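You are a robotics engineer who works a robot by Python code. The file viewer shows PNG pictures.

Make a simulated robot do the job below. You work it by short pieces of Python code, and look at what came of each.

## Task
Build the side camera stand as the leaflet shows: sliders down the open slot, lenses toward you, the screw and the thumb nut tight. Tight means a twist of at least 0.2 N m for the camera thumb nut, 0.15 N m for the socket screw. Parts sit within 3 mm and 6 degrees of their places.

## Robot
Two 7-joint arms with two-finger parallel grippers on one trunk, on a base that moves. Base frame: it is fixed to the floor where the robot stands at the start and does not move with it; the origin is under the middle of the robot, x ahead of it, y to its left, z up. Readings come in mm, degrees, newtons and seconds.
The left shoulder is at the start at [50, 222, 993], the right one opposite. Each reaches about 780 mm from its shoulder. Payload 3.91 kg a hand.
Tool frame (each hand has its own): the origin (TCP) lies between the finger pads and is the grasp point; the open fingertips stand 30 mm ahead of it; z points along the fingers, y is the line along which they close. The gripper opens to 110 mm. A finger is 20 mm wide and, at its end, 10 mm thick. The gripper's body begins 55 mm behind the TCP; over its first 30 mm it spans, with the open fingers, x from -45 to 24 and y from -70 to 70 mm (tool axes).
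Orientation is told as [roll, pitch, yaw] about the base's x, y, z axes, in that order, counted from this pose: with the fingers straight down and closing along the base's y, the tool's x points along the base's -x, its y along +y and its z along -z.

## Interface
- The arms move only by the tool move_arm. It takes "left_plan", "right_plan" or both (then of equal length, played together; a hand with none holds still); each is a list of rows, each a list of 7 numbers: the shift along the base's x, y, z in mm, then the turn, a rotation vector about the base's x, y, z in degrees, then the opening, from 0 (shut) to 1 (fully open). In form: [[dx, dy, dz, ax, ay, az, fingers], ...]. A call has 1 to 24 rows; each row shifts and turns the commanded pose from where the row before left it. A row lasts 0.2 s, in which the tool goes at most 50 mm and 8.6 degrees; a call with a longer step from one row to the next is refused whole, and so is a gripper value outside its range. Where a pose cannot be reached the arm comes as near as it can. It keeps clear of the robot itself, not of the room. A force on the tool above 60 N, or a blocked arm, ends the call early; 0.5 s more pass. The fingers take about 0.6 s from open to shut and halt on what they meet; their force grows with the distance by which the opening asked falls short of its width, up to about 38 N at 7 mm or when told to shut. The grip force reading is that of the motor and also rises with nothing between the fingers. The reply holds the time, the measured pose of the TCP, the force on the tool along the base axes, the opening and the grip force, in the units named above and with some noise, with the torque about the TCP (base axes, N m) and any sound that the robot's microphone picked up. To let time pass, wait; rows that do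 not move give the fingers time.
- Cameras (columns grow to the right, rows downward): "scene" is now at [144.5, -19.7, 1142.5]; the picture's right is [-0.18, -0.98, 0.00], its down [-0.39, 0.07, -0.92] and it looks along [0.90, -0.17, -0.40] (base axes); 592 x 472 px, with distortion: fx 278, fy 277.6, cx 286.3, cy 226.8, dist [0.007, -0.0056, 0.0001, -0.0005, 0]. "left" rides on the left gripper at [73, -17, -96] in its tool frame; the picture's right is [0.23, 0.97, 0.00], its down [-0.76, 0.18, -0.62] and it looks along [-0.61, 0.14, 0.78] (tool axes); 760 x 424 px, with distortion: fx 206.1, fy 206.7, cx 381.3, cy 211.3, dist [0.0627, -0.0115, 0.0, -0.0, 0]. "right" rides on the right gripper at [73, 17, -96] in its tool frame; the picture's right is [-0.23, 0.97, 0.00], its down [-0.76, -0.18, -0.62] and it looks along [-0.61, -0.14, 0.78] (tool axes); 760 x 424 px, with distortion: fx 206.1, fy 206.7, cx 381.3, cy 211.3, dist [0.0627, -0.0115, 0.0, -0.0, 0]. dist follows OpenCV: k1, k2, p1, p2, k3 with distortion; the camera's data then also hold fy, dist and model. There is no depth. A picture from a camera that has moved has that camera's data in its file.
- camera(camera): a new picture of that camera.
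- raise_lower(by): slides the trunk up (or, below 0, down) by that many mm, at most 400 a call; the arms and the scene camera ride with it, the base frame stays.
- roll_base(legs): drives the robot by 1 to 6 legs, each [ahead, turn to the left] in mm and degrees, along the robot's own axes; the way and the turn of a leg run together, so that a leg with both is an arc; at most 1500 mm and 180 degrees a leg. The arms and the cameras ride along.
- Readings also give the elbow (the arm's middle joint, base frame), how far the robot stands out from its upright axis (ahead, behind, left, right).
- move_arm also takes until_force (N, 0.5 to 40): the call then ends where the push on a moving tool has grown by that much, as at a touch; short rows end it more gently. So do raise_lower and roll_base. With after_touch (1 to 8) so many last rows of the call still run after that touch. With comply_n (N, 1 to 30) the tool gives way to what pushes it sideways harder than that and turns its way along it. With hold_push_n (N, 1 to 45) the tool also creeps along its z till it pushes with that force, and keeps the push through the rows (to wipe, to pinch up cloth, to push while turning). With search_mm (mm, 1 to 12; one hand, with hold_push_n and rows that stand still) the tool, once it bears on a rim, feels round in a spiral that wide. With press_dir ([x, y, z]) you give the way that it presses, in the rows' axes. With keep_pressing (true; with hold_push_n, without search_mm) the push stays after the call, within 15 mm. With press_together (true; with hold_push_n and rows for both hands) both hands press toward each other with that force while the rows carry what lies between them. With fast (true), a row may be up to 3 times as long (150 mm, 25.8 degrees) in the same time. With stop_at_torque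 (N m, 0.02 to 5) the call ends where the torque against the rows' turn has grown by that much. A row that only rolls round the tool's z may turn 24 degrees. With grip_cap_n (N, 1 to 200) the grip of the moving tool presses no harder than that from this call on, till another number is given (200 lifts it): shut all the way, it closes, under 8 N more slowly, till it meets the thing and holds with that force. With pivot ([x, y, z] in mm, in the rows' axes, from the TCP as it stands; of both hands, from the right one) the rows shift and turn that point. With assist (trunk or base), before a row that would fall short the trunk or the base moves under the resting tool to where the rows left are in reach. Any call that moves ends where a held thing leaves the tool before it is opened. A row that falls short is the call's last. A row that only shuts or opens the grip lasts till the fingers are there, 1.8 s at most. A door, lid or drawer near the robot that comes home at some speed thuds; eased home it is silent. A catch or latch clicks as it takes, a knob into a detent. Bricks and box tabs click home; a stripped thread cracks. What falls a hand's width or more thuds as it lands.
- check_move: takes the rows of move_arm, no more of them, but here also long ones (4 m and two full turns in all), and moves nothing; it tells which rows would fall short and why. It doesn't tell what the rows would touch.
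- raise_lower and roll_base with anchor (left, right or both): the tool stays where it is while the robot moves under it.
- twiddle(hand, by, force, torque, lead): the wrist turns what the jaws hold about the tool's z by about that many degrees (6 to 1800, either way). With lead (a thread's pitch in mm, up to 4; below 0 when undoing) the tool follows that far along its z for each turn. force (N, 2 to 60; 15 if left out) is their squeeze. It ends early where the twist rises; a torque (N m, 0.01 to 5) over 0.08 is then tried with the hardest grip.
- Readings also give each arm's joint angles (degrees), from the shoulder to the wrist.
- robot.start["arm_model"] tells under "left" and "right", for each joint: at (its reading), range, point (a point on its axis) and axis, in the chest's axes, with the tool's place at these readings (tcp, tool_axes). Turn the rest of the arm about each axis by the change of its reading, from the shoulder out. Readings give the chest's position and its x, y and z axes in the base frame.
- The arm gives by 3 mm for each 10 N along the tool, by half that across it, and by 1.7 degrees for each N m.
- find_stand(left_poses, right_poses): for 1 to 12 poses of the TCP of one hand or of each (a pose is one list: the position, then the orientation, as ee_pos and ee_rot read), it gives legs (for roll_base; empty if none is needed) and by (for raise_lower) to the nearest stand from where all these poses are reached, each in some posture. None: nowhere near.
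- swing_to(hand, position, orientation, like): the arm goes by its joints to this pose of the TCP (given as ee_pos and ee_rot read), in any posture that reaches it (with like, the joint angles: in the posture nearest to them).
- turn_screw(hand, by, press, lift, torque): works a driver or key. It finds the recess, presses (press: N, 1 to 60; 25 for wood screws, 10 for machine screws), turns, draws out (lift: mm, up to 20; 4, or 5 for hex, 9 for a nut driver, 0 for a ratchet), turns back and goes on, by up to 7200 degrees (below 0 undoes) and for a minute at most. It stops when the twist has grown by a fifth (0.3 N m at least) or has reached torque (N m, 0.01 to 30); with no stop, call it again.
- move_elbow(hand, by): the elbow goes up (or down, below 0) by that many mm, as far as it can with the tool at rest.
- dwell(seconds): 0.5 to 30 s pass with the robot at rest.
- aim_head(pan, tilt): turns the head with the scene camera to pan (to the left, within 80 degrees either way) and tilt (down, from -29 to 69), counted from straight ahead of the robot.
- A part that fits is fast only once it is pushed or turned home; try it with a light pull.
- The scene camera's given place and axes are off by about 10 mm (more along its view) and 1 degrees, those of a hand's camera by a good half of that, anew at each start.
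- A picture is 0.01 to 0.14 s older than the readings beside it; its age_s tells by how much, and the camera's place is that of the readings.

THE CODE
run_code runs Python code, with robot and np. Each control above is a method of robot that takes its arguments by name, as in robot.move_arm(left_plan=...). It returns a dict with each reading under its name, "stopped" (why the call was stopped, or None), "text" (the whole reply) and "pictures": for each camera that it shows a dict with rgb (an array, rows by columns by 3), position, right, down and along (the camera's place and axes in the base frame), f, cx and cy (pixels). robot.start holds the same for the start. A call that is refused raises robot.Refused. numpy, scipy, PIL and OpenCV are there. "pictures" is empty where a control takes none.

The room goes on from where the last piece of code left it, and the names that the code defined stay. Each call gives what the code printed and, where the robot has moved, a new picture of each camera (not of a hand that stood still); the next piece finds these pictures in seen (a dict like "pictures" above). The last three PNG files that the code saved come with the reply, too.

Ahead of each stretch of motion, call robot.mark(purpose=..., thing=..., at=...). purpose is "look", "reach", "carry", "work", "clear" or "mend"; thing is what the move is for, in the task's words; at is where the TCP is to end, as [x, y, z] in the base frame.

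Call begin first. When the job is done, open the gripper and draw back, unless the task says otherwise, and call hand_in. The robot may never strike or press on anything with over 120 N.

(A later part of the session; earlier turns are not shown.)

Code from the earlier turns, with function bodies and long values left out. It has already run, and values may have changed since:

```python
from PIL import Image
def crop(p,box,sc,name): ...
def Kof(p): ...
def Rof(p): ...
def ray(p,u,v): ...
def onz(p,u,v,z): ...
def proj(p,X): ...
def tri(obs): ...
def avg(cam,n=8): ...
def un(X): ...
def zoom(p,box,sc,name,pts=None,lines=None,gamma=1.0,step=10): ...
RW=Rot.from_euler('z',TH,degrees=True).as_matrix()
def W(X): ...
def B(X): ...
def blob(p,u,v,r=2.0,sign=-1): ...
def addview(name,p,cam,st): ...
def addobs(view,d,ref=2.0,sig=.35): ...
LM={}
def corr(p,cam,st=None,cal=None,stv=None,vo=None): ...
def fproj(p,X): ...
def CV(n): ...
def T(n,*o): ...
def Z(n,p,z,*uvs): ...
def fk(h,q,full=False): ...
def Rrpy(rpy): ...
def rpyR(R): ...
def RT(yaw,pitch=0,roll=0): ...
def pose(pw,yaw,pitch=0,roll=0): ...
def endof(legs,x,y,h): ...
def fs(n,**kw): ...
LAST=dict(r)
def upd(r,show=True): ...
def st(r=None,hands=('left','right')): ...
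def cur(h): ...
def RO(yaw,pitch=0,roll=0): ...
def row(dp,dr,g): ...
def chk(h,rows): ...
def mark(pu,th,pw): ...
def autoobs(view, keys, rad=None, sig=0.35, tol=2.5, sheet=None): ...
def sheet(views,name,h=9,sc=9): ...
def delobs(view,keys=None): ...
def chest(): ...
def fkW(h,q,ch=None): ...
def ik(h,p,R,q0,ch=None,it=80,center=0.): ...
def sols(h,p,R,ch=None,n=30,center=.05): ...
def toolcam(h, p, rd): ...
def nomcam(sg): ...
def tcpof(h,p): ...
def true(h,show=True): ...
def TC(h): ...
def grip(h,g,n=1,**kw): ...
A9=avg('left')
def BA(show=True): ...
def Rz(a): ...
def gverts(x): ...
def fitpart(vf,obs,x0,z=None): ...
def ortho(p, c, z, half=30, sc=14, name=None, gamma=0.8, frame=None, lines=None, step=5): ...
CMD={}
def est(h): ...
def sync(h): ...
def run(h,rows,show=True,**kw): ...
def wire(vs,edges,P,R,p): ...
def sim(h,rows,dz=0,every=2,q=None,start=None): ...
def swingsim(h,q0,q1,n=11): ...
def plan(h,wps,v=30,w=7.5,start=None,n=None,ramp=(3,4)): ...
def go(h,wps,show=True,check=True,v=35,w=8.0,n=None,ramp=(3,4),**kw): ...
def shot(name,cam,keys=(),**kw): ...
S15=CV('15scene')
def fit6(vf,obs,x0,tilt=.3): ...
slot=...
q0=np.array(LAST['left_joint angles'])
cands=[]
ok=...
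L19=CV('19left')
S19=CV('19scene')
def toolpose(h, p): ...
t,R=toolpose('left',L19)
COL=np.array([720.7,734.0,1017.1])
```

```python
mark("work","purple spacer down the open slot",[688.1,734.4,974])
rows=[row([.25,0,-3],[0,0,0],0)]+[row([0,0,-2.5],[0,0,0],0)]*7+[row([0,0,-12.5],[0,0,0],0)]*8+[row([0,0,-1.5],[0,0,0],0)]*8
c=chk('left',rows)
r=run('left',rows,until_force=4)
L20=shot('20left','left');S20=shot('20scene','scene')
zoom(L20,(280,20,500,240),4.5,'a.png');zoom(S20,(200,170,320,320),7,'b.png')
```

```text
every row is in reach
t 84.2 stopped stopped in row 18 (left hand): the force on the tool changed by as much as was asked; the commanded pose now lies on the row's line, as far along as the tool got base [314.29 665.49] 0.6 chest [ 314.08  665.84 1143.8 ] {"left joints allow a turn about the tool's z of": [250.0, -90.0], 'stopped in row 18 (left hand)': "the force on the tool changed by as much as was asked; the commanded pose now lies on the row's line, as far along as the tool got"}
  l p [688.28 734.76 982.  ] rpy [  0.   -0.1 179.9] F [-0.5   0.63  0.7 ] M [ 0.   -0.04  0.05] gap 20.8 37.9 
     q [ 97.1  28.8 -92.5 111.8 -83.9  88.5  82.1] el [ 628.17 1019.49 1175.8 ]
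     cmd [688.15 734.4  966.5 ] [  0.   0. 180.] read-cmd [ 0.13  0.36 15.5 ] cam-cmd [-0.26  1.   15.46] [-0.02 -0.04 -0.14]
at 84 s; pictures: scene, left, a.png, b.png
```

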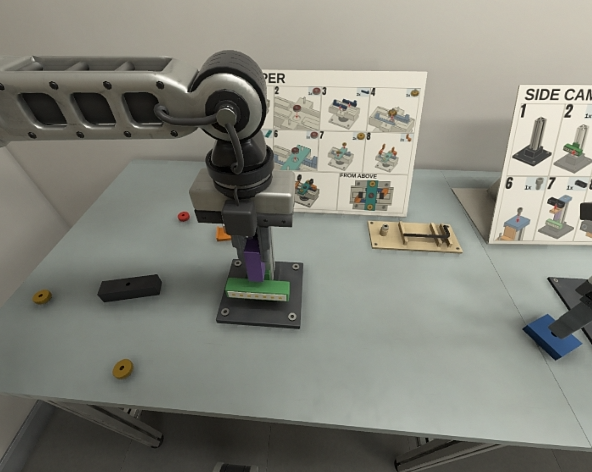

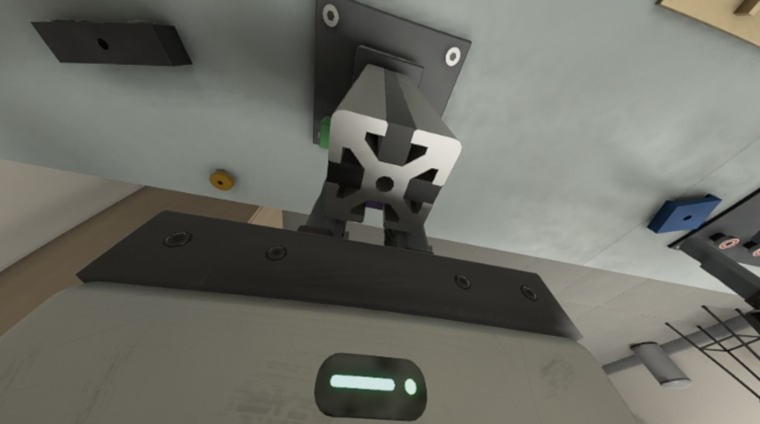

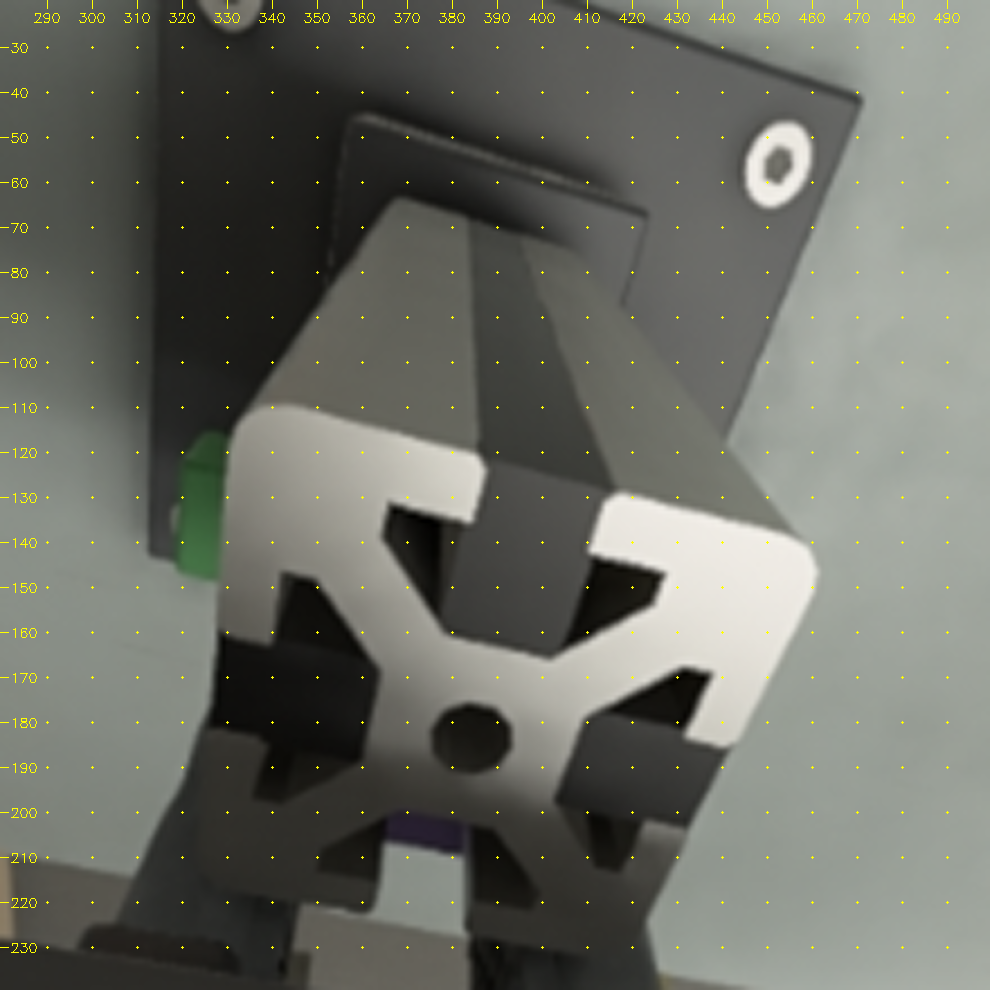

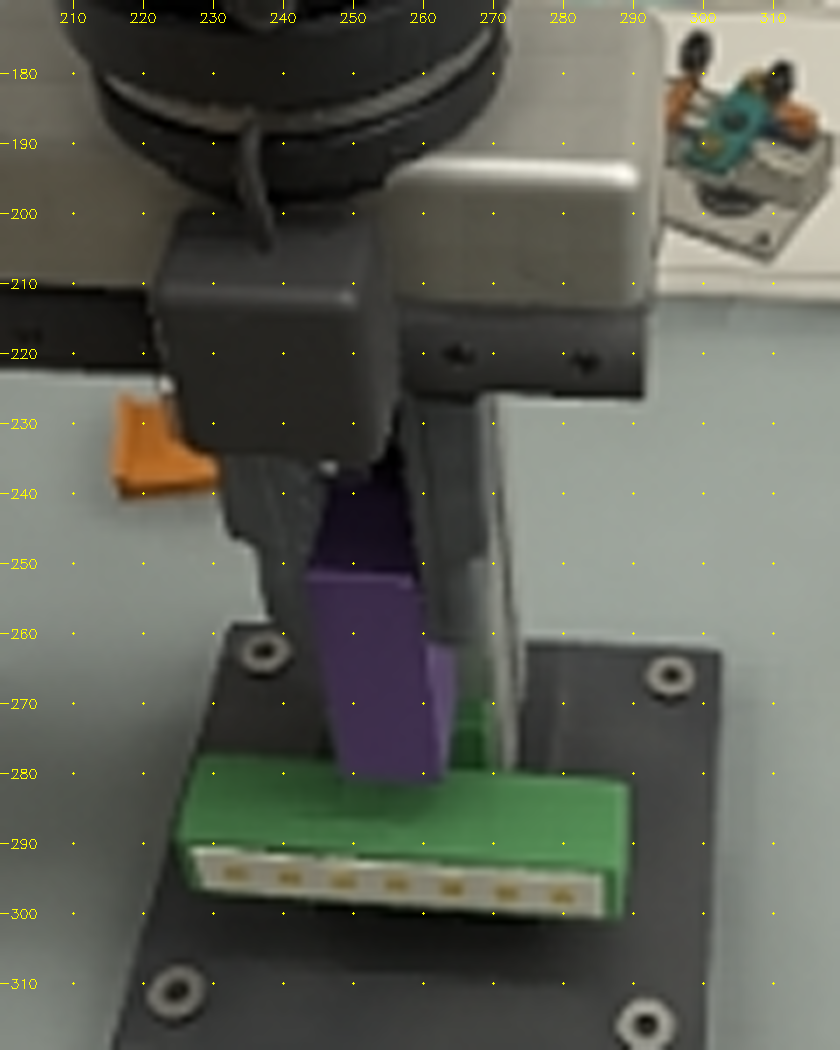

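```python
def fixz(h):
    p,R=CMD[h];CMD[h]=(np.array([p[0],p[1],est(h)[0][2]]),R)
fixz('left')
r=run('left',[row([0,0,-1.0],[0,0,0],0)]*11,until_force=3);fixz('left')
S20=shot('20scene','scene',['pFL','pFR','pBR','nA','nB','cam','red','bFL','bFR'])
addobs('20left',dict(col=(384.2,183.5,0),pBR=(452.3,56,0)));autoobs('20left',['pBL','nA','cam','blue']);BA(['20left'])
R12,L3,L5,S10,R15,R16=[CV(n) for n in('12right','3left','5left','10scene','15right','16right')]
T('stud',(CV('3scene'),201,177),(L3,375.1,199.3),(R12,243.2,12))
zoom(R16,(465,80,540,150),13,'a.png');zoom(CV('20scene'),(215,230,300,310),11,'b.png',gamma=.7)
```

```text
t 85.4 stopped stopped in row 3 (left hand): the force on the tool changed by as much as was asked; the commanded pose now lies on the row's line, as far along as the tool got base [314.29 665.49] 0.6 chest [ 314.08  665.84 1143.8 ] {"left joints allow a turn about the tool's z of": [250.0, -90.0], 'stopped in row 3 (left hand)': "the force on the tool changed by as much as was asked; the commanded pose now lies on the row's line, as far along as the tool got"}
  l p [688.28 734.76 982.  ] rpy [  0.   -0.1 179.9] F [0.21 0.64 0.4 ] M [-0.01 -0.03 -0.02] gap 20.8 37.9 
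     q [ 97.1  28.8 -92.5 111.8 -83.9  88.6  82.1] el [ 629.3  1018.93 1175.8 ]
     cmd [688.15 734.4  970.98] [  0.   0. 180.] read-cmd [ 0.13  0.36 11.02] cam-cmd [-0.21  0.94 11.  ] [-0.02 -0.02 -0.15]
20left rms 0.12 [-0.02 -0.3   0.14] [ 0.    0.02 -0.01] []
scene [ 9.2   3.28 -8.28 -0.8  -0.54  0.38] +- [0.54 0.81 0.69 0.07 0.06 0.05]
left [ 7.09  4.95  2.46  0.03  0.23 -0.69] +- [0.35 0.67 0.73 0.07 0.05 0.06]
right [ 3.67  0.37 -3.84  0.17 -0.11 -0.55] +- [0.39 0.4  0.84 0.06 0.05 0.06]
pFR [659.82 678.21 835.44] +- [0.3  0.3  0.82]
pFL [659.74 790.03 835.45] +- [0.33 0.31 0.82]
pBR [761.77 678.28 835.45] +- [0.32 0.31 0.82]
pBL [761.66 790.12 835.42] +- [0.33 0.33 0.83]
col [ 720.87  734.07 1016.45] +- [0.3  0.31 0.83]
red [890.36 944.64 833.41] +- [0.41 0.42 0.9 ]
cam [693.64 971.47 845.03] +- [0.41 0.39 0.87]
nA [561.91 919.33 833.14] +- [0.38 0.36 0.87]
nB [ 666.42 1123.67  833.14] +- [0.51 0.51 0.87]
bFR [838.97 352.24 826.1 ] +- [0.45 0.54 0.91]
bFL [838.79 516.35 826.09] +- [0.43 0.43 0.91]
bBL [902.71 516.36 826.1 ] +- [0.46 0.46 0.91]
bBR [903.01 352.13 826.09] +- [0.6  0.64 0.91]
blue [662.33 269.83 833.98] +- [0.43 0.5  0.85]
be1 [640.98 173.84 841.51] +- [0.57 0.67 0.9 ]
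be2 [640.91 103.78 841.52] +- [0.55 0.68 0.89]
qFL [608.85 201.08 826.4 ] +- [0.52 0.57 0.89]
qBL [773.19 200.84 826.4 ] +- [0.58 0.75 0.89]
screw [871.81 495.31 848.18] +- [0.73 0.85 1.25]
puFL [1009.86 1053.67  888.04] +- [0.74 0.74 1.35]
puFR [1031.4  1051.08  887.88] +- [1.3  1.05 2.44]
puBL [1006.76 1030.26  886.41] +- [0.84 1.16 2.65]
stud [846.93 835.27 861.94] [0.97 2.09 1.39]
at 85 s; pictures: scene, a.png, b.png
```

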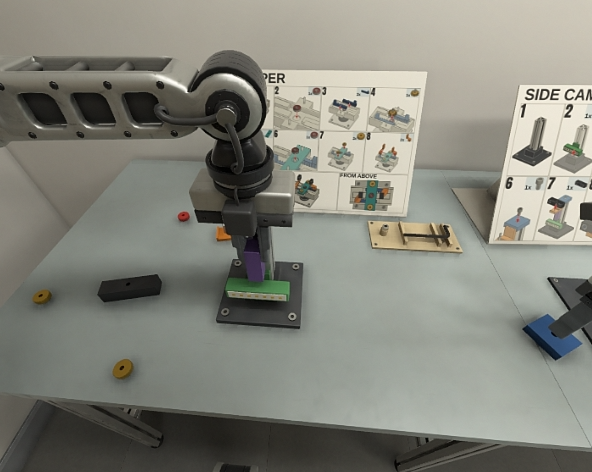

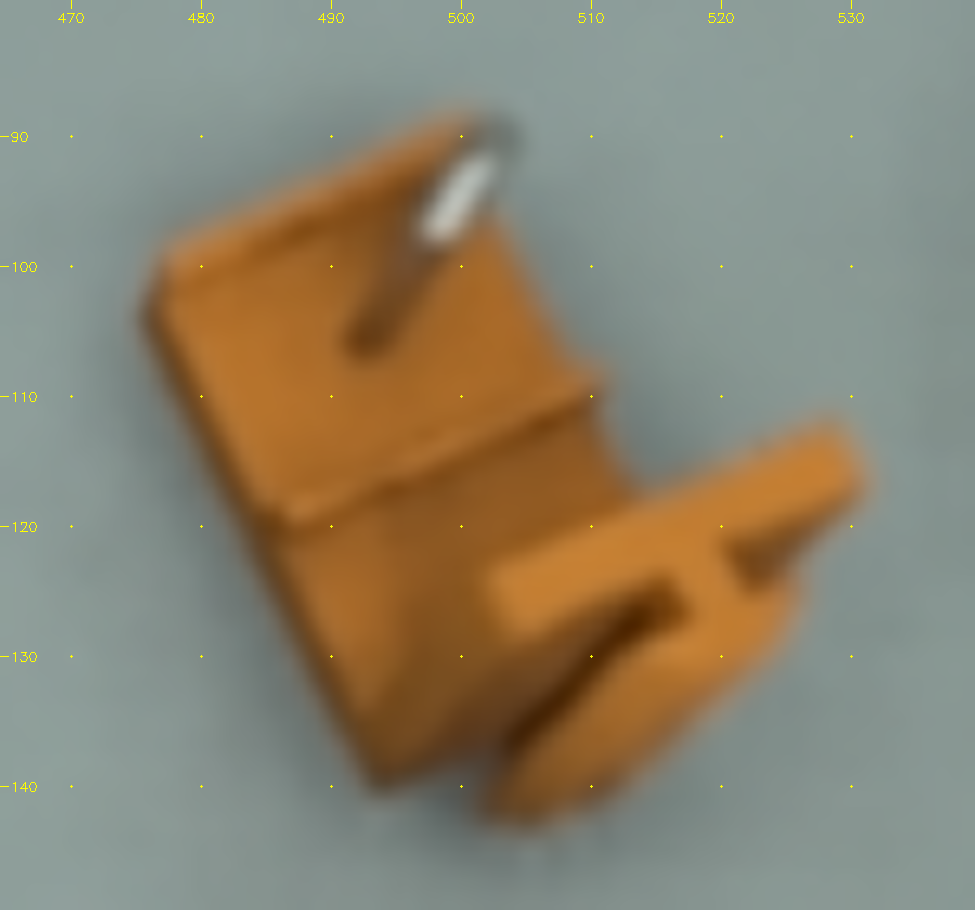

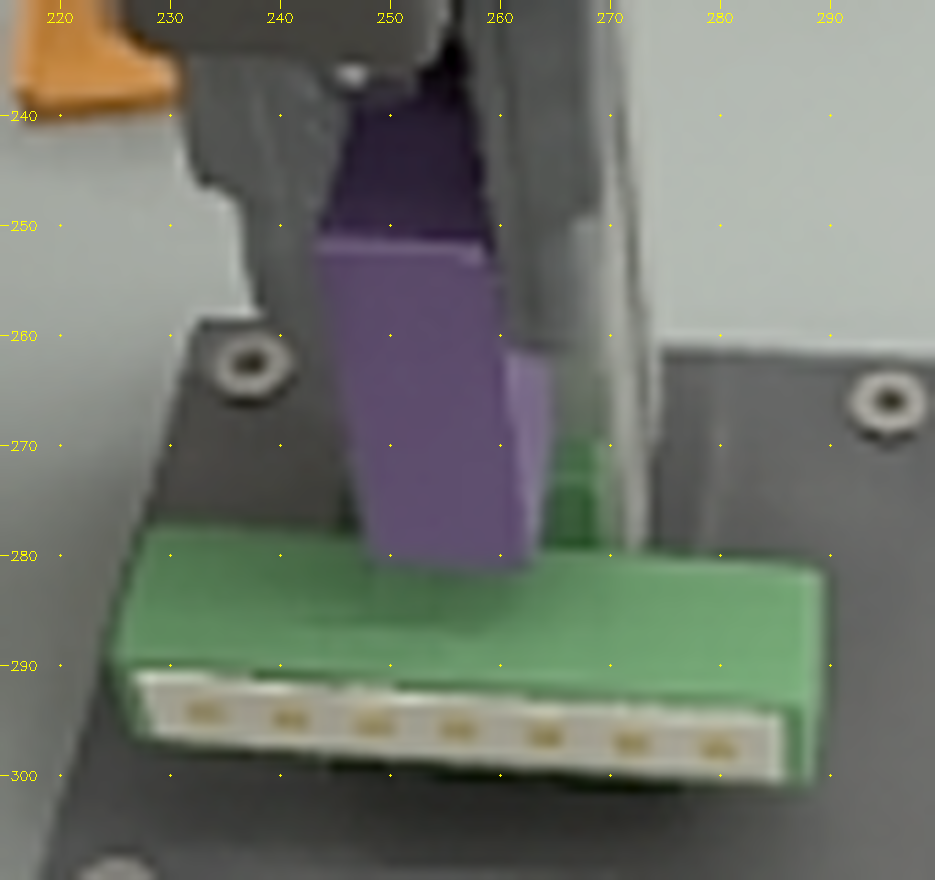

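```python
def onx(p,u,v,x,ax=0):
    o,d=ray(p,u,v);o=W(o);d=W(d);return o+d*(x-o[ax])/d[ax]
S20=CV('20scene');S19=CV('19scene');S18=CV('18scene')
print('pu bottom',onx(S20,248.2,280.7,676.7),onx(S20,262.7,281.7,676.7),'top',onx(S20,243.2,251.7,676.7),onx(S20,259,252.5,676.7))
print('hover: pu bottom',onx(S19,239,226.1,676.4),onx(S19,256.3,226.9,676.4),'top',onx(S19,230.7,179.3,676.4))
print('green plate top',onx(S20,268.8,273.3,692.3),'bar top',onx(S20,224.7,289.8,669.8),onx(S20,227.8,277.2,692.3),'bar bottom',onx(S20,227,297,669.8))
zoom(S18,(215,250,300,310),12,'a.png',gamma=.7)
q=TC('left')
im=A9
print([onx(dict(q,position=B(q['position']),right=B(q['right']),down=B(q['down']),along=B(q['along'])),u,v,11.0,1) for u,v in[(392.3,170),(393,195),(394.5,220),(396,240)]])
zoom(A9,(280,140,450,270),8,'b.png',gamma=.6)
zoom(S15,(255,150,345,240),10,'c.png',gamma=.6)
```

```text
pu bottom [676.7  746.22 903.89] [676.7  723.91 903.68] top [676.7  745.59 972.54] [676.7  724.   972.74]
hover: pu bottom [ 676.4   744.76 1021.69] [ 676.4   723.31 1021.83] top [ 676.4   744.38 1090.99]
green plate top [692.3  716.52 904.41] bar top [669.8  784.25 884.94] [692.3  784.35 886.71] bar bottom [669.8  784.07 863.73]
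[array([14.8 , 11.  , 14.76]), array([12.93, 11.  , -9.03]), array([ 12.57,  11.  , -28.16]), array([ 12.69,  11.  , -40.32])]
at 85 s; pictures: a.png, b.png, c.png
```

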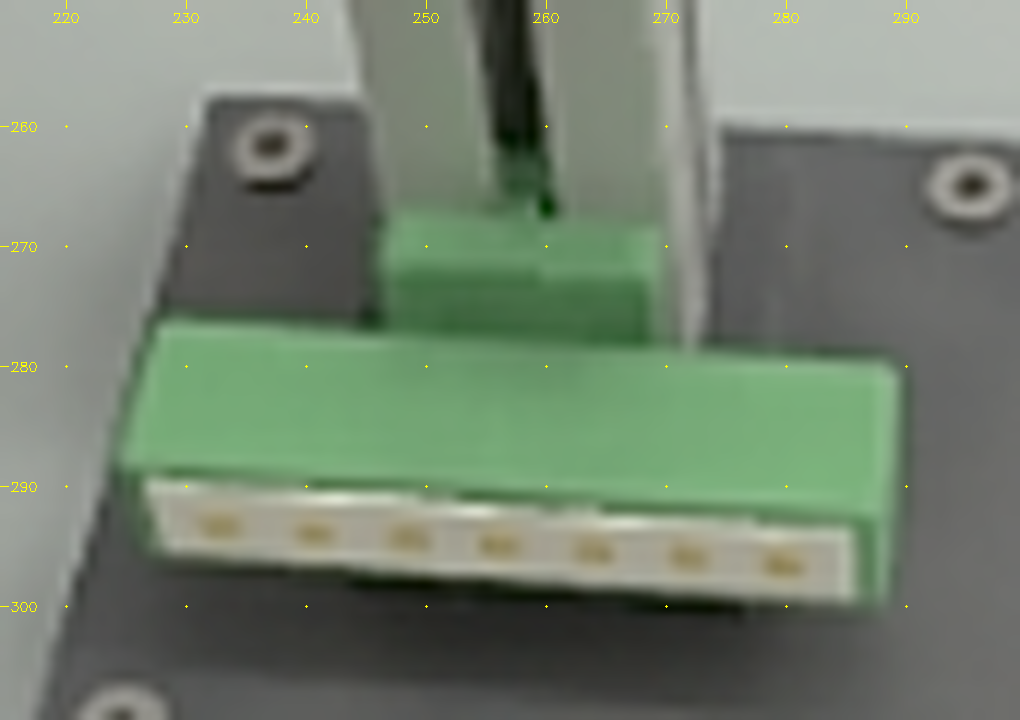

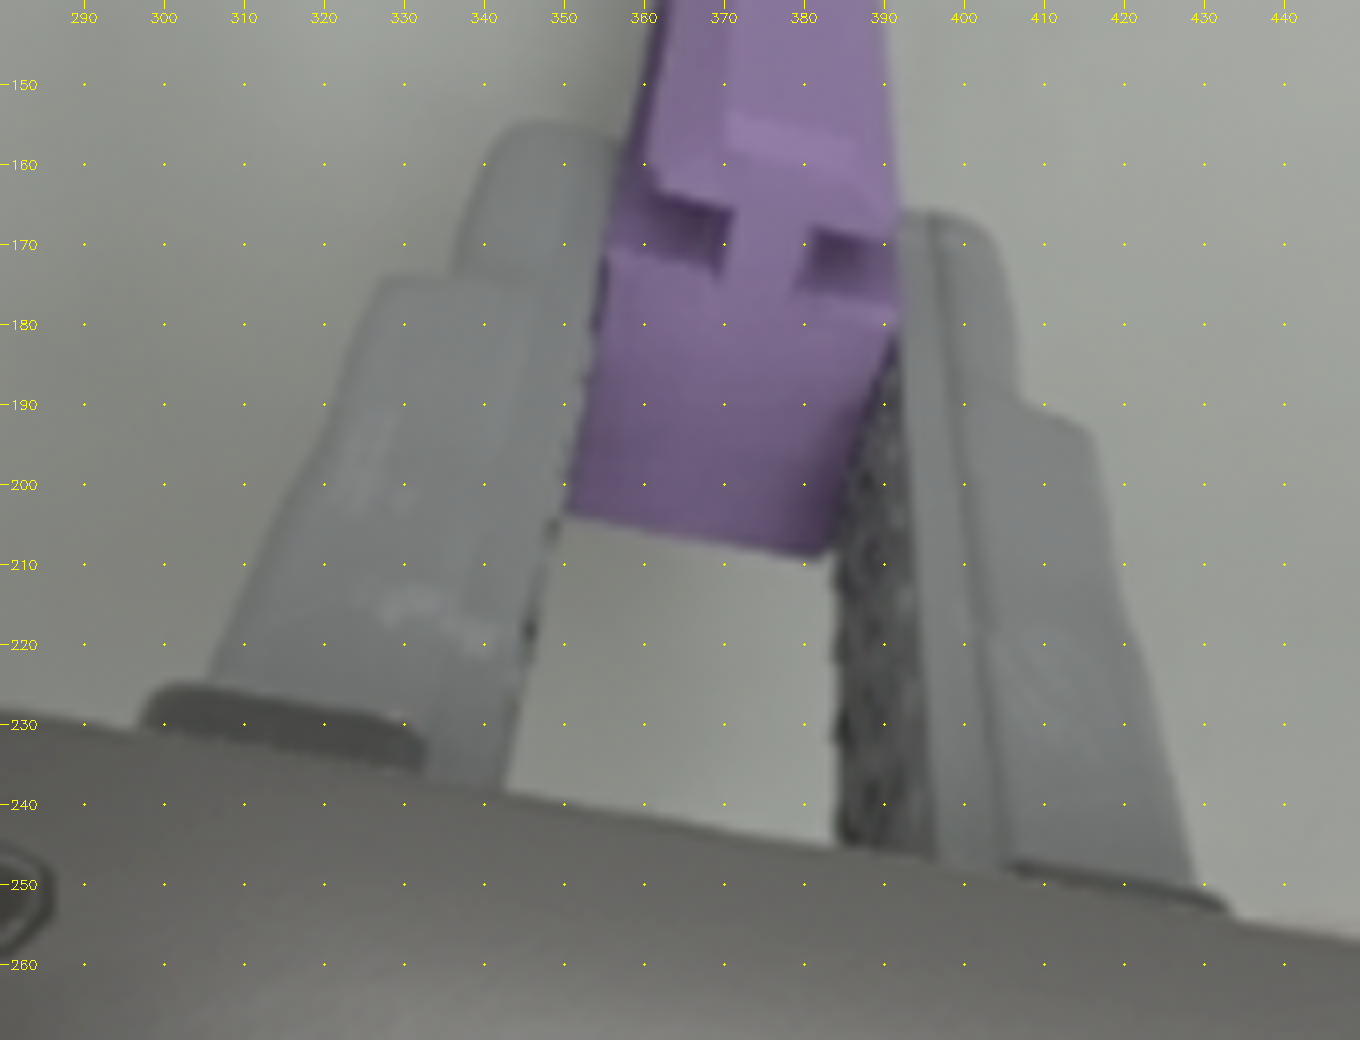

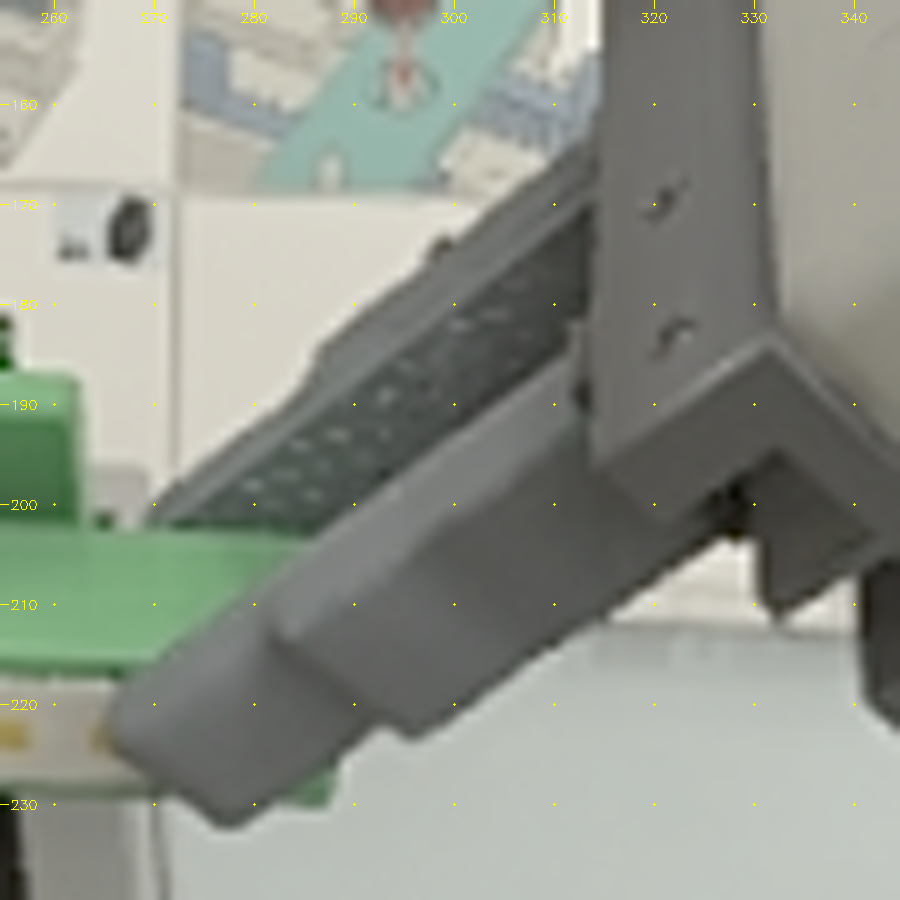

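```python
def overts(x):
    w,t,h,L,s_,sh=x
    return dict(pFR=[-t,-w/2,h],pFL=[-t,w/2,h],pBR=[0,-w/2,h],pBL=[0,w/2,h],bBR=[0,-w/2,0],bFR=[-L,-w/2,0],stud=[-s_,0,sh])
oob=[(R16,dict(pFR=(501.8,123.2),pBR=(504,129.2),pFL=(528.7,111.2),pBL=(531.7,117.3),bBR=(493.5,141.2),bFR=(475,104.3),stud=(502.7,90.2))),
 (R12,dict(pFR=(263.3,41.5),pBR=(268.6,45.3),pFL=(279,14.8),pBL=(284.6,18.3),bBR=(288.8,70.3),bFR=(251.5,49.7),stud=(243,11.7))),
 (CV('3scene'),dict(bFR=(195.5,200.2),stud=(201,177)))]
ox=fitpart(overts,oob,[856,785,820,-77,36,8,42,68,52,44])
Op,ORm=np.r_[ox[:2],820.],Rz(ox[3]);ot=np.array([-13.5,0,33.5]);tg=Op+ORm@ot;Ro=ORm@RO(180);print(tg)
mark("clear","purple spacer",[686,734,1062])
r=grip('left',32,show=False)
mark("reach","orange camera bracket",tg)
pre=tg+[0,0,62]
r=go('left',[([683,734.4,1010],None,40,16),([683,745,1068],None,48,25),([790,800,1062],RO(135),56,35),(pre+[-6,0,50],Ro,58,30),(pre,Ro,58,18)],ramp=(2,3))
L21=shot('21left','left',['pBL','pFL','nA','nB','cam','red'],tol=3.5);sheet(['21left'],'b.png',h=12,sc=7)
OE=[['pFR','pFL','pBL','pBR','pFR'],['pBR','bBR','bFR']]
zoom(L21,(300,70,460,240),6,'a.png',lines=wire(overts(ox[4:]),OE,ox[:3],Rz(ox[3]),L21))
```

```text
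[859.3  788.19 820.39 -77.25  35.77   8.94  37.85  67.6   49.28  41.62] rms 0.22634507957493497
[856.33 801.35 853.5 ]
every row is in reach
t 90.0 stopped None base [314.29 665.49] 0.6 chest [ 314.08  665.84 1143.8 ] {"left joints allow a turn about the tool's z of": [140.0, -200.0]}
  l p [856.37 800.98 914.5 ] rpy [  0.    0.2 102.6] F [ 0.07  0.35 -0.5 ] M [ 0.01 -0.04 -0.03] gap 56.7 0.2 
     q [ 85.6  23.6 -90.3  69.4 -93.   86.5 -32.2] el [ 638.99  992.32 1122.4 ]
     cmd [856.33 801.35 915.5 ] [  0.     0.   102.75] read-cmd [ 0.04 -0.37 -1.  ] cam-cmd [ 0.62 -0.58 -0.34] [-0.25 -0.08 -0.33]
skip 21left nA
skip 21left cam
skip 21left red
at 90 s; pictures: scene, left, b.png, a.png
```

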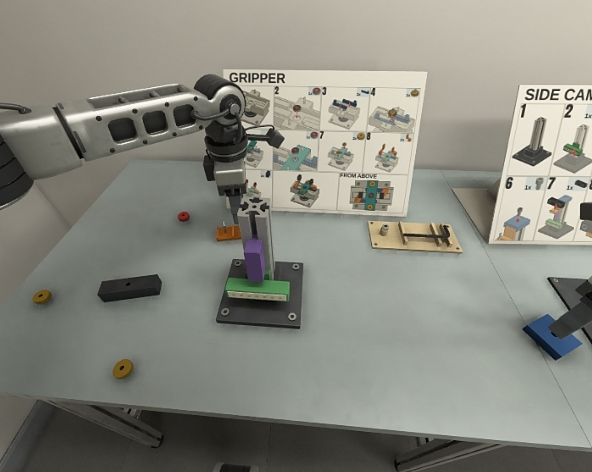

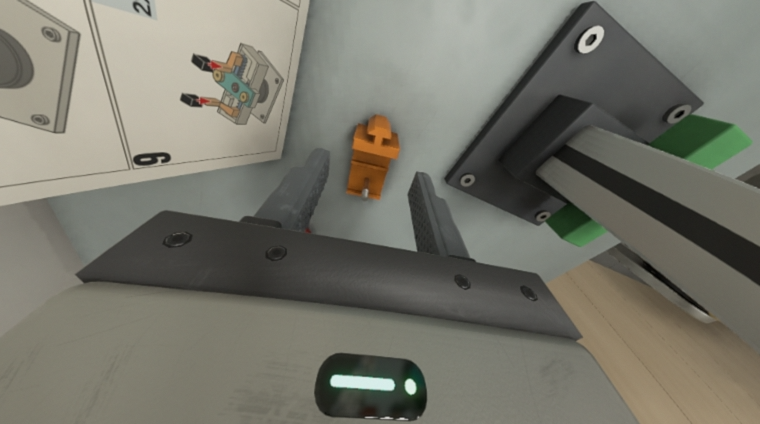

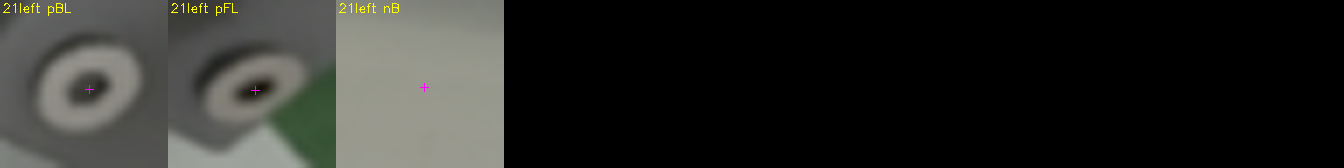

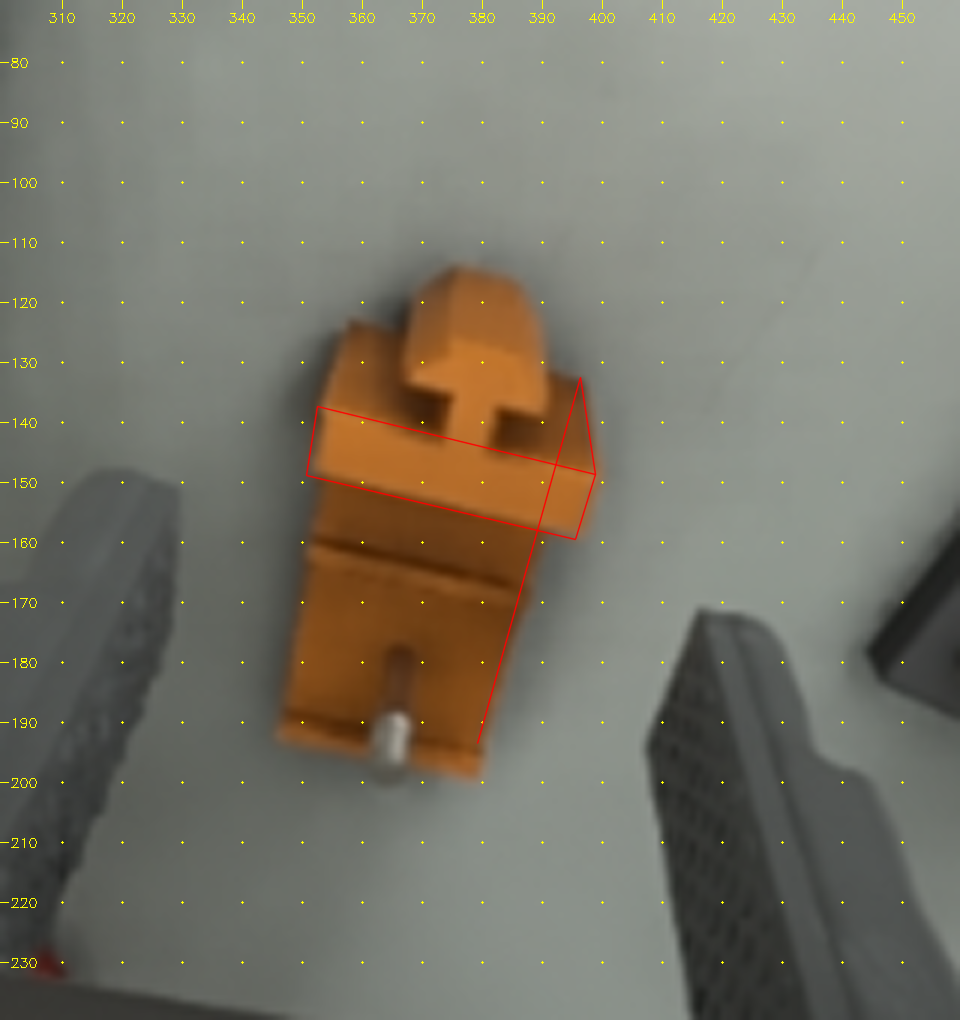

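```python
delobs('21left',['nB']);autoobs('21left',['pBR','pFR'],tol=4)
r=go('left',[(tg+[0,0,25],None,52,16),(tg,None,48,9)],ramp=(2,3))
L22a=avg('left')
r=grip('left',0)
L22=shot('22left','left',['pBL'],tol=4)
assert 31<LAST['left_finger_gap']<38
hov=np.array([700.4-13.5,734.3,1016.5+33.5+9])
mark("carry","orange camera bracket",[686.9,734.3,1007.5])
r=go('left',[(tg+[0,0,20],None,0,12),(tg+[-12,0,170],Rz(12)@Ro,0,32),([790,790,1092],RO(140),0,35),(hov+[0,8,22],RO(180),0,30),(hov,None,0,10)],ramp=(2,3))
L23=shot('23left','left',['pBR','pBL','nA','nB','cam','col','blue'],tol=3.5);sheet(['21left','22left','23left'],'b.png',h=12,sc=7)
S23=shot('23scene','scene',['pFL','pFR','pBR','nA','nB','cam','red','bFL','bFR'])
Image.fromarray(np.hstack([zoom(L22,(320,80,440,250),6,None),zoom(L23,(320,80,440,250),6,None)])).save('a.png')
zoom(S23,(205,160,295,260),9,'c.png',gamma=.8)
```

```text
every row is in reach
t 92.0 stopped None base [314.29 665.49] 0.6 chest [ 314.08  665.84 1143.8 ] {"left joints allow a turn about the tool's z of": [130.0, -200.0]}
  l p [857.  801.9 852.5] rpy [  0.1   0.1 102.6] F [ 0.78 -0.21  0.1 ] M [0.03 0.   0.01] gap 47.7 0.1 
     q [ 79.8  22.2 -92.4  66.1 -96.   80.4 -33.4] el [ 636.83  986.44 1094.5 ]
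     cmd [856.33 801.35 853.5 ] [  0.     0.   102.75] read-cmd [ 0.67  0.55 -1.  ] cam-cmd [0.42 0.38 0.18] [-0.15  0.1  -0.36]
t 92.6 stopped None base [314.29 665.49] 0.6 chest [ 314.08  665.84 1143.8 ] {'left_mean force': [0.03, -0.28, 0.15], 'right_mean force': [-0.11, -0.33, -0.02], "left joints allow a turn about the tool's z of": [130.0, -200.0]}
  l p [857.07 801.97 852.5 ] rpy [  0.1   0.1 102.6] F [-0.57  0.56 -0.5 ] M [-0.02  0.01 -0.01] gap 35.1 37.9 
     q [ 79.7  22.2 -92.4  66.1 -96.   80.4 -33.4] el [ 639.88  983.41 1095.2 ]
     cmd [856.33 801.35 853.5 ] [  0.     0.   102.75] read-cmd [ 0.74  0.62 -1.  ] cam-cmd [0.39 0.52 0.09] [-0.15  0.11 -0.35]
every row is in reach
t 96.7 stopped None base [314.29 665.49] 0.6 chest [ 314.15  665.77 1143.8 ] {"left joints allow a turn about the tool's z of": [250.0, -130.0]}
  l p [ 687.36  734.4  1059.4 ] rpy [ -0.1   0.1 179.9] F [-0.78  0.21 -0.5 ] M [0.01 0.02 0.04] gap 35.1 38.4 
     q [104.7  27.8 -86.2 108.4 -74.4  96.   81.2] el [ 623.12 1011.54 1213.  ]
     cmd [ 686.9  734.3 1059. ] [   0.    0. -180.] read-cmd [0.46 0.1  0.4 ] cam-cmd [ 0.23 -1.93  0.22] [ 0.18 -0.18 -0.28]
at 97 s; pictures: scene, left, b.png, a.png, c.png
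```

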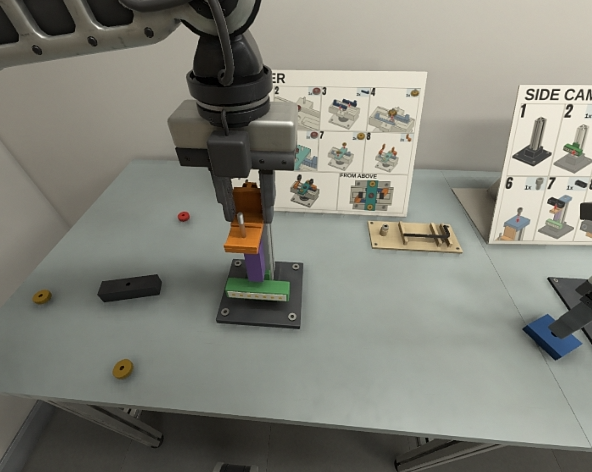

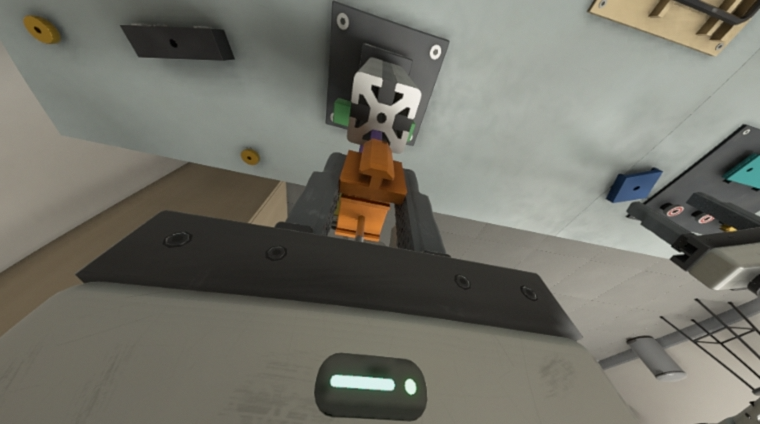

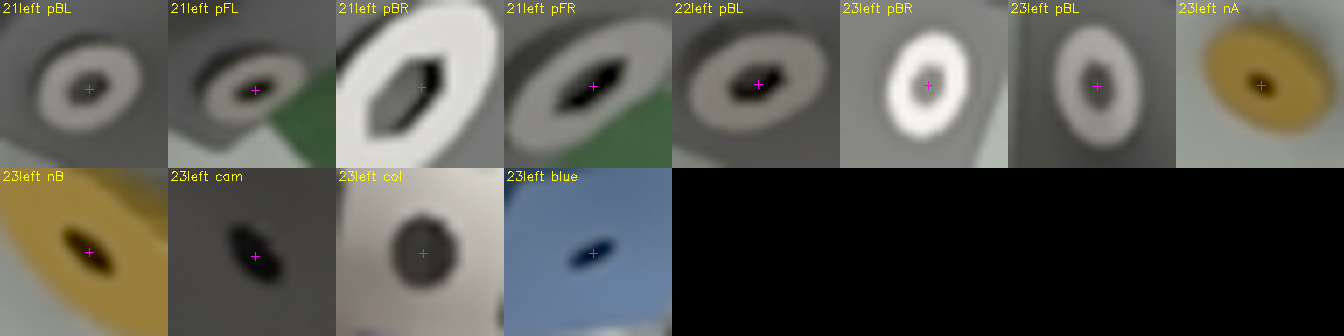

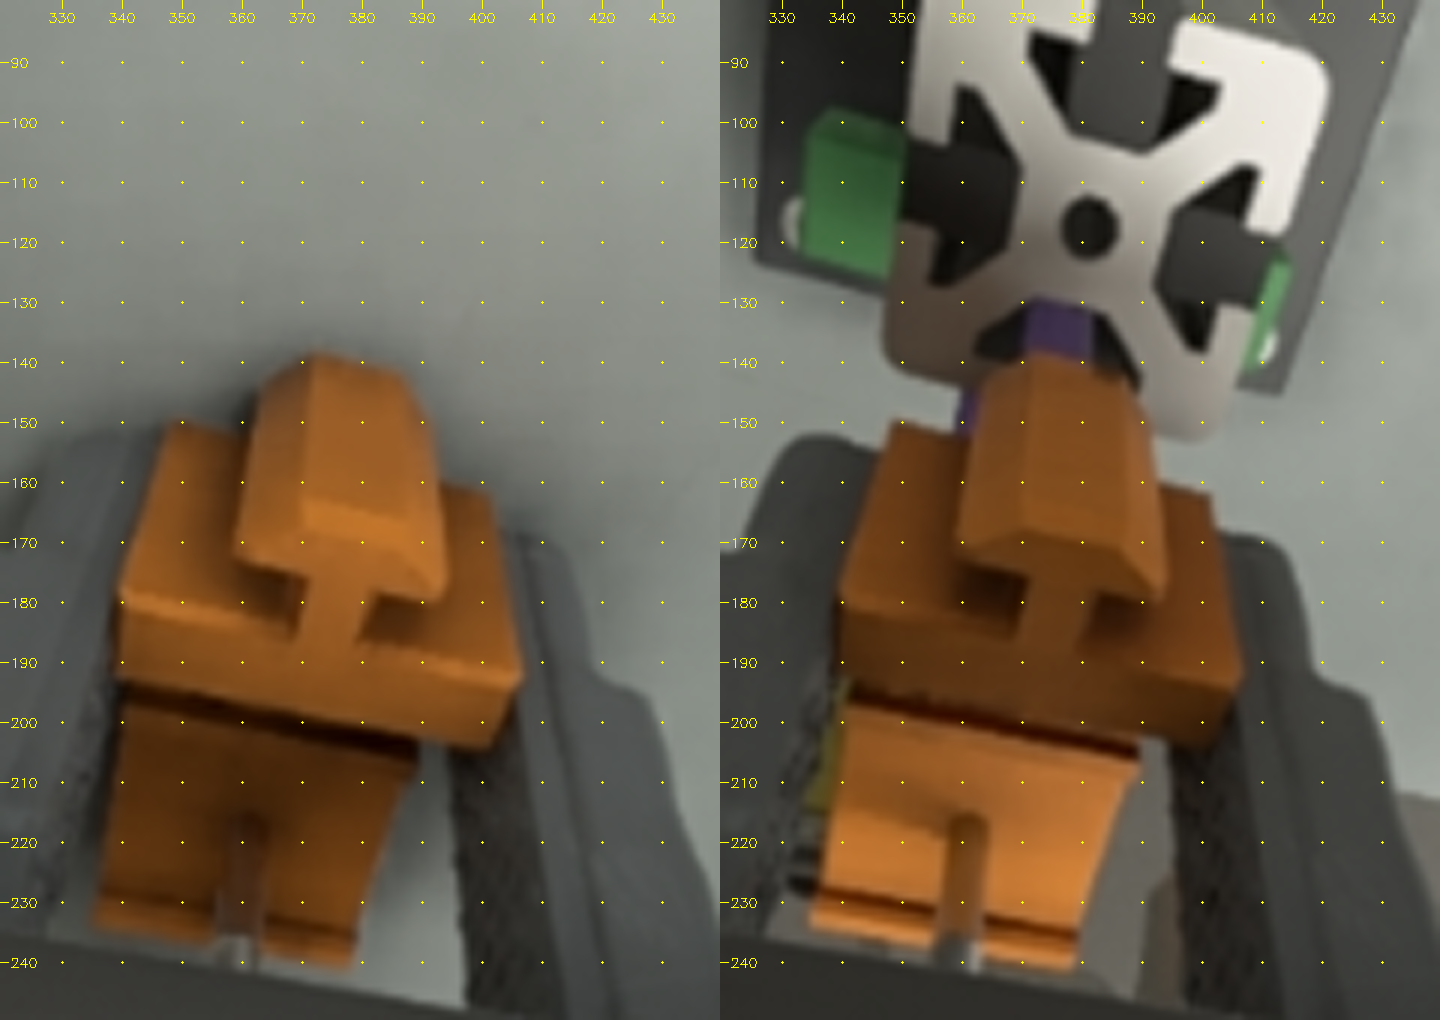

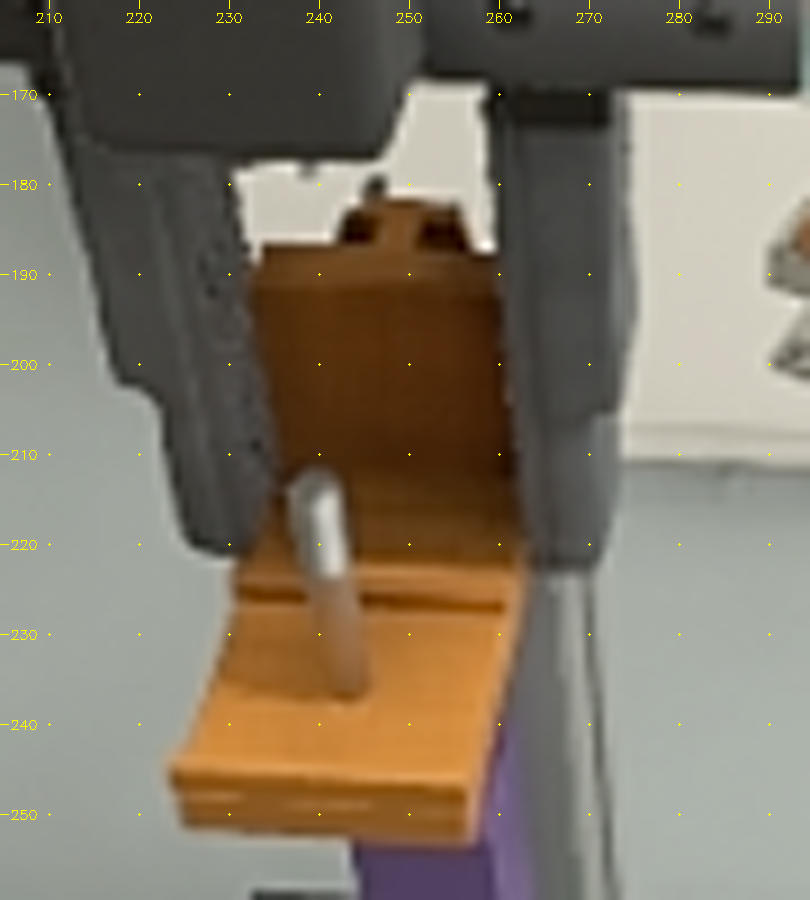

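```python
delobs('21left',['pBR']);BA(['21left','23left']);L23=CV('23left');S23=CV('23scene')
t,R=toolpose('left',L23);print(t,rpyR(R))
def overts2(x):
    w,t,h,L,s_,sh,rh=x
    return dict(pFR=[-t,-w/2,h],pFL=[-t,w/2,h],pBR=[0,-w/2,h],pBL=[0,w/2,h],bBR=[0,-w/2,0],bBL=[0,w/2,0],bFR=[-L,-w/2,0],bFL=[-L,w/2,0],stud=[-s_,0,sh],rFL=[-L,w/2,rh],rFR=[-L,-w/2,rh])
oob=[(L23,dict(bBL=(348,149.5),bBR=(401.5,161.7),pBL=(339.3,179.3),pBR=(407,192.8),pFL=(338.5,192.7),pFR=(401,204.7),rFL=(334.3,233.8),rFR=(378.6,241.3))),
 (S23,dict(pBL=(233.3,186.5),pFL=(232.2,191.3),bFL=(224.5,251.5),bFR=(257.4,253.5),rFL=(222.9,244.8),rFR=(257,247),stud=(239.6,213.3)))]
o3=fit6(overts2,oob,[700,734,1026,0,0,0,36,8,40,68,50,43,10])
COL=np.array([720.87,734.07,1016.45])
slot=[[COL[:2]+a for a in [(-20,20),(-20,4),(-15.6,4),(-15.6,10),(-14,10),(-8,4.5),(-8,-4.5),(-14,-10),(-15.6,-10),(-15.6,-4),(-20,-4),(-20,-20),(20,-20),(20,20),(-20,20)]]]
Image.fromarray(np.hstack([ortho(L23,COL+[-5,0,0],z,25,10,lines=slot,gamma=.6) for z in (COL[2],o3[2],o3[2]+o3[8])])).save('b.png')
```

```text
21left rms 0.07 [0.13 0.21 0.03] [ 0.02  0.01 -0.05] []
23left rms 0.07 [-0.23  0.59  0.32] [-0.01  0.05  0.  ] []
scene [ 9.26  3.24 -8.31 -0.8  -0.55  0.38] +- [0.53 0.8  0.69 0.07 0.06 0.05]
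left [ 6.91  5.02  2.37  0.02  0.23 -0.69] +- [0.32 0.63 0.71 0.07 0.05 0.05]
right [ 3.67  0.44 -3.88  0.18 -0.11 -0.55] +- [0.38 0.39 0.83 0.06 0.05 0.06]
pFR [659.82 678.14 835.5 ] +- [0.27 0.28 0.82]
pFL [659.73 789.98 835.5 ] +- [0.3  0.29 0.82]
pBR [761.75 678.22 835.51] +- [0.28 0.28 0.82]
pBL [761.64 790.06 835.49] +- [0.29 0.31 0.82]
col [ 720.86  734.01 1016.49] +- [0.27 0.29 0.83]
red [890.42 944.61 833.41] +- [0.4 0.4 0.9]
cam [693.65 971.43 845.08] +- [0.38 0.37 0.86]
nA [561.92 919.3  833.19] +- [0.36 0.35 0.86]
nB [ 666.44 1123.66  833.18] +- [0.49 0.49 0.87]
bFR [838.94 352.2  826.14] +- [0.43 0.52 0.9 ]
bFL [838.76 516.29 826.13] +- [0.4  0.41 0.9 ]
bBL [902.69 516.31 826.14] +- [0.44 0.43 0.9 ]
bBR [902.97 352.08 826.13] +- [0.59 0.61 0.91]
blue [662.32 269.79 833.99] +- [0.41 0.48 0.84]
be1 [640.96 173.8  841.53] +- [0.56 0.65 0.89]
be2 [640.89 103.74 841.54] +- [0.54 0.67 0.88]
qFL [608.84 201.05 826.42] +- [0.51 0.56 0.88]
qBL [773.17 200.81 826.42] +- [0.56 0.73 0.89]
screw [871.79 495.26 848.22] +- [0.72 0.84 1.25]
puFL [1009.99 1053.72  888.04] +- [0.72 0.73 1.35]
puFR [1031.55 1051.11  887.91] +- [1.29 1.04 2.43]
puBL [1006.9  1030.28  886.44] +- [0.83 1.16 2.65]
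[ 686.81  732.95 1059.6 ] [ -0.17   0.13 179.72]
[ 699.57  732.63 1026.14    0.65   -0.25   -0.03   36.17    8.54   37.61   67.94   50.51   42.57   11.21] rms 0.35332195442118597
at 97 s; pictures: b.png
```

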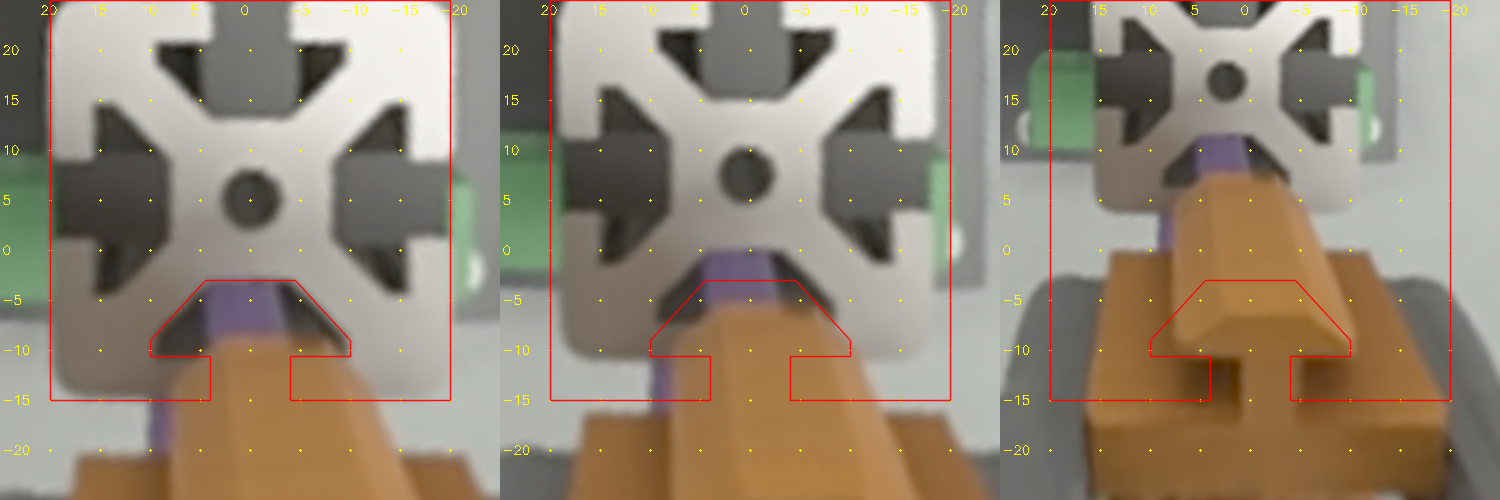

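```python
mark("work","orange camera bracket down the open slot",[687.7,735.6,1006])
rows=[row([.8,1.35,-1.5],[0,0,0],0)]+[row([0,0,-2.5],[0,0,0],0)]*7+[row([0,0,-10],[0,0,0],0)]*3+[row([0,0,-1.2],[0,0,0],0)]*9
r=run('left',rows,until_force=4);fixz('left')
L24=shot('24left','left',['pBR','pBL','nA','cam','blue'],tol=3.5);S24=shot('24scene','scene')
zoom(L24,(300,60,470,250),5,'a.png')
R18=CV('18right');bl=W(LM['blue'])
Image.fromarray(np.hstack([ortho(R18,bl,bl[2],40,9,step=10)])).save('b.png');zoom(R18,(325,105,425,200),9,'c.png')
```

```text
t 100.9 stopped stopped in row 15 (left hand): the force on the tool changed by as much as was asked; the commanded pose now lies on the row's line, as far along as the tool got base [314.29 665.49] 0.6 chest [ 314.01  665.77 1143.8 ] {"left joints allow a turn about the tool's z of": [250.0, -90.0], 'stopped in row 15 (left hand)': "the force on the tool changed by as much as was asked; the commanded pose now lies on the row's line, as far along as the tool got"}
  l p [ 687.92  734.83 1008.9 ] rpy [  0.    0.2 179.9] F [-0.49 -0.64 -0.5 ] M [-0.06 -0.03 -0.01] gap 35.1 37.9 
     q [ 99.5  28.7 -90.  111.2 -80.8  91.3  81.9] el [ 627.69 1016.44 1189.4 ]
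     cmd [687.7  735.65 999.2 ] [   0.    0. -180.] read-cmd [ 0.22 -0.82  9.7 ] cam-cmd [-0.23  0.53  9.  ] [ 0.19 -0.19 -0.31]
at 101 s; pictures: scene, left, a.png, b.png, c.png
```

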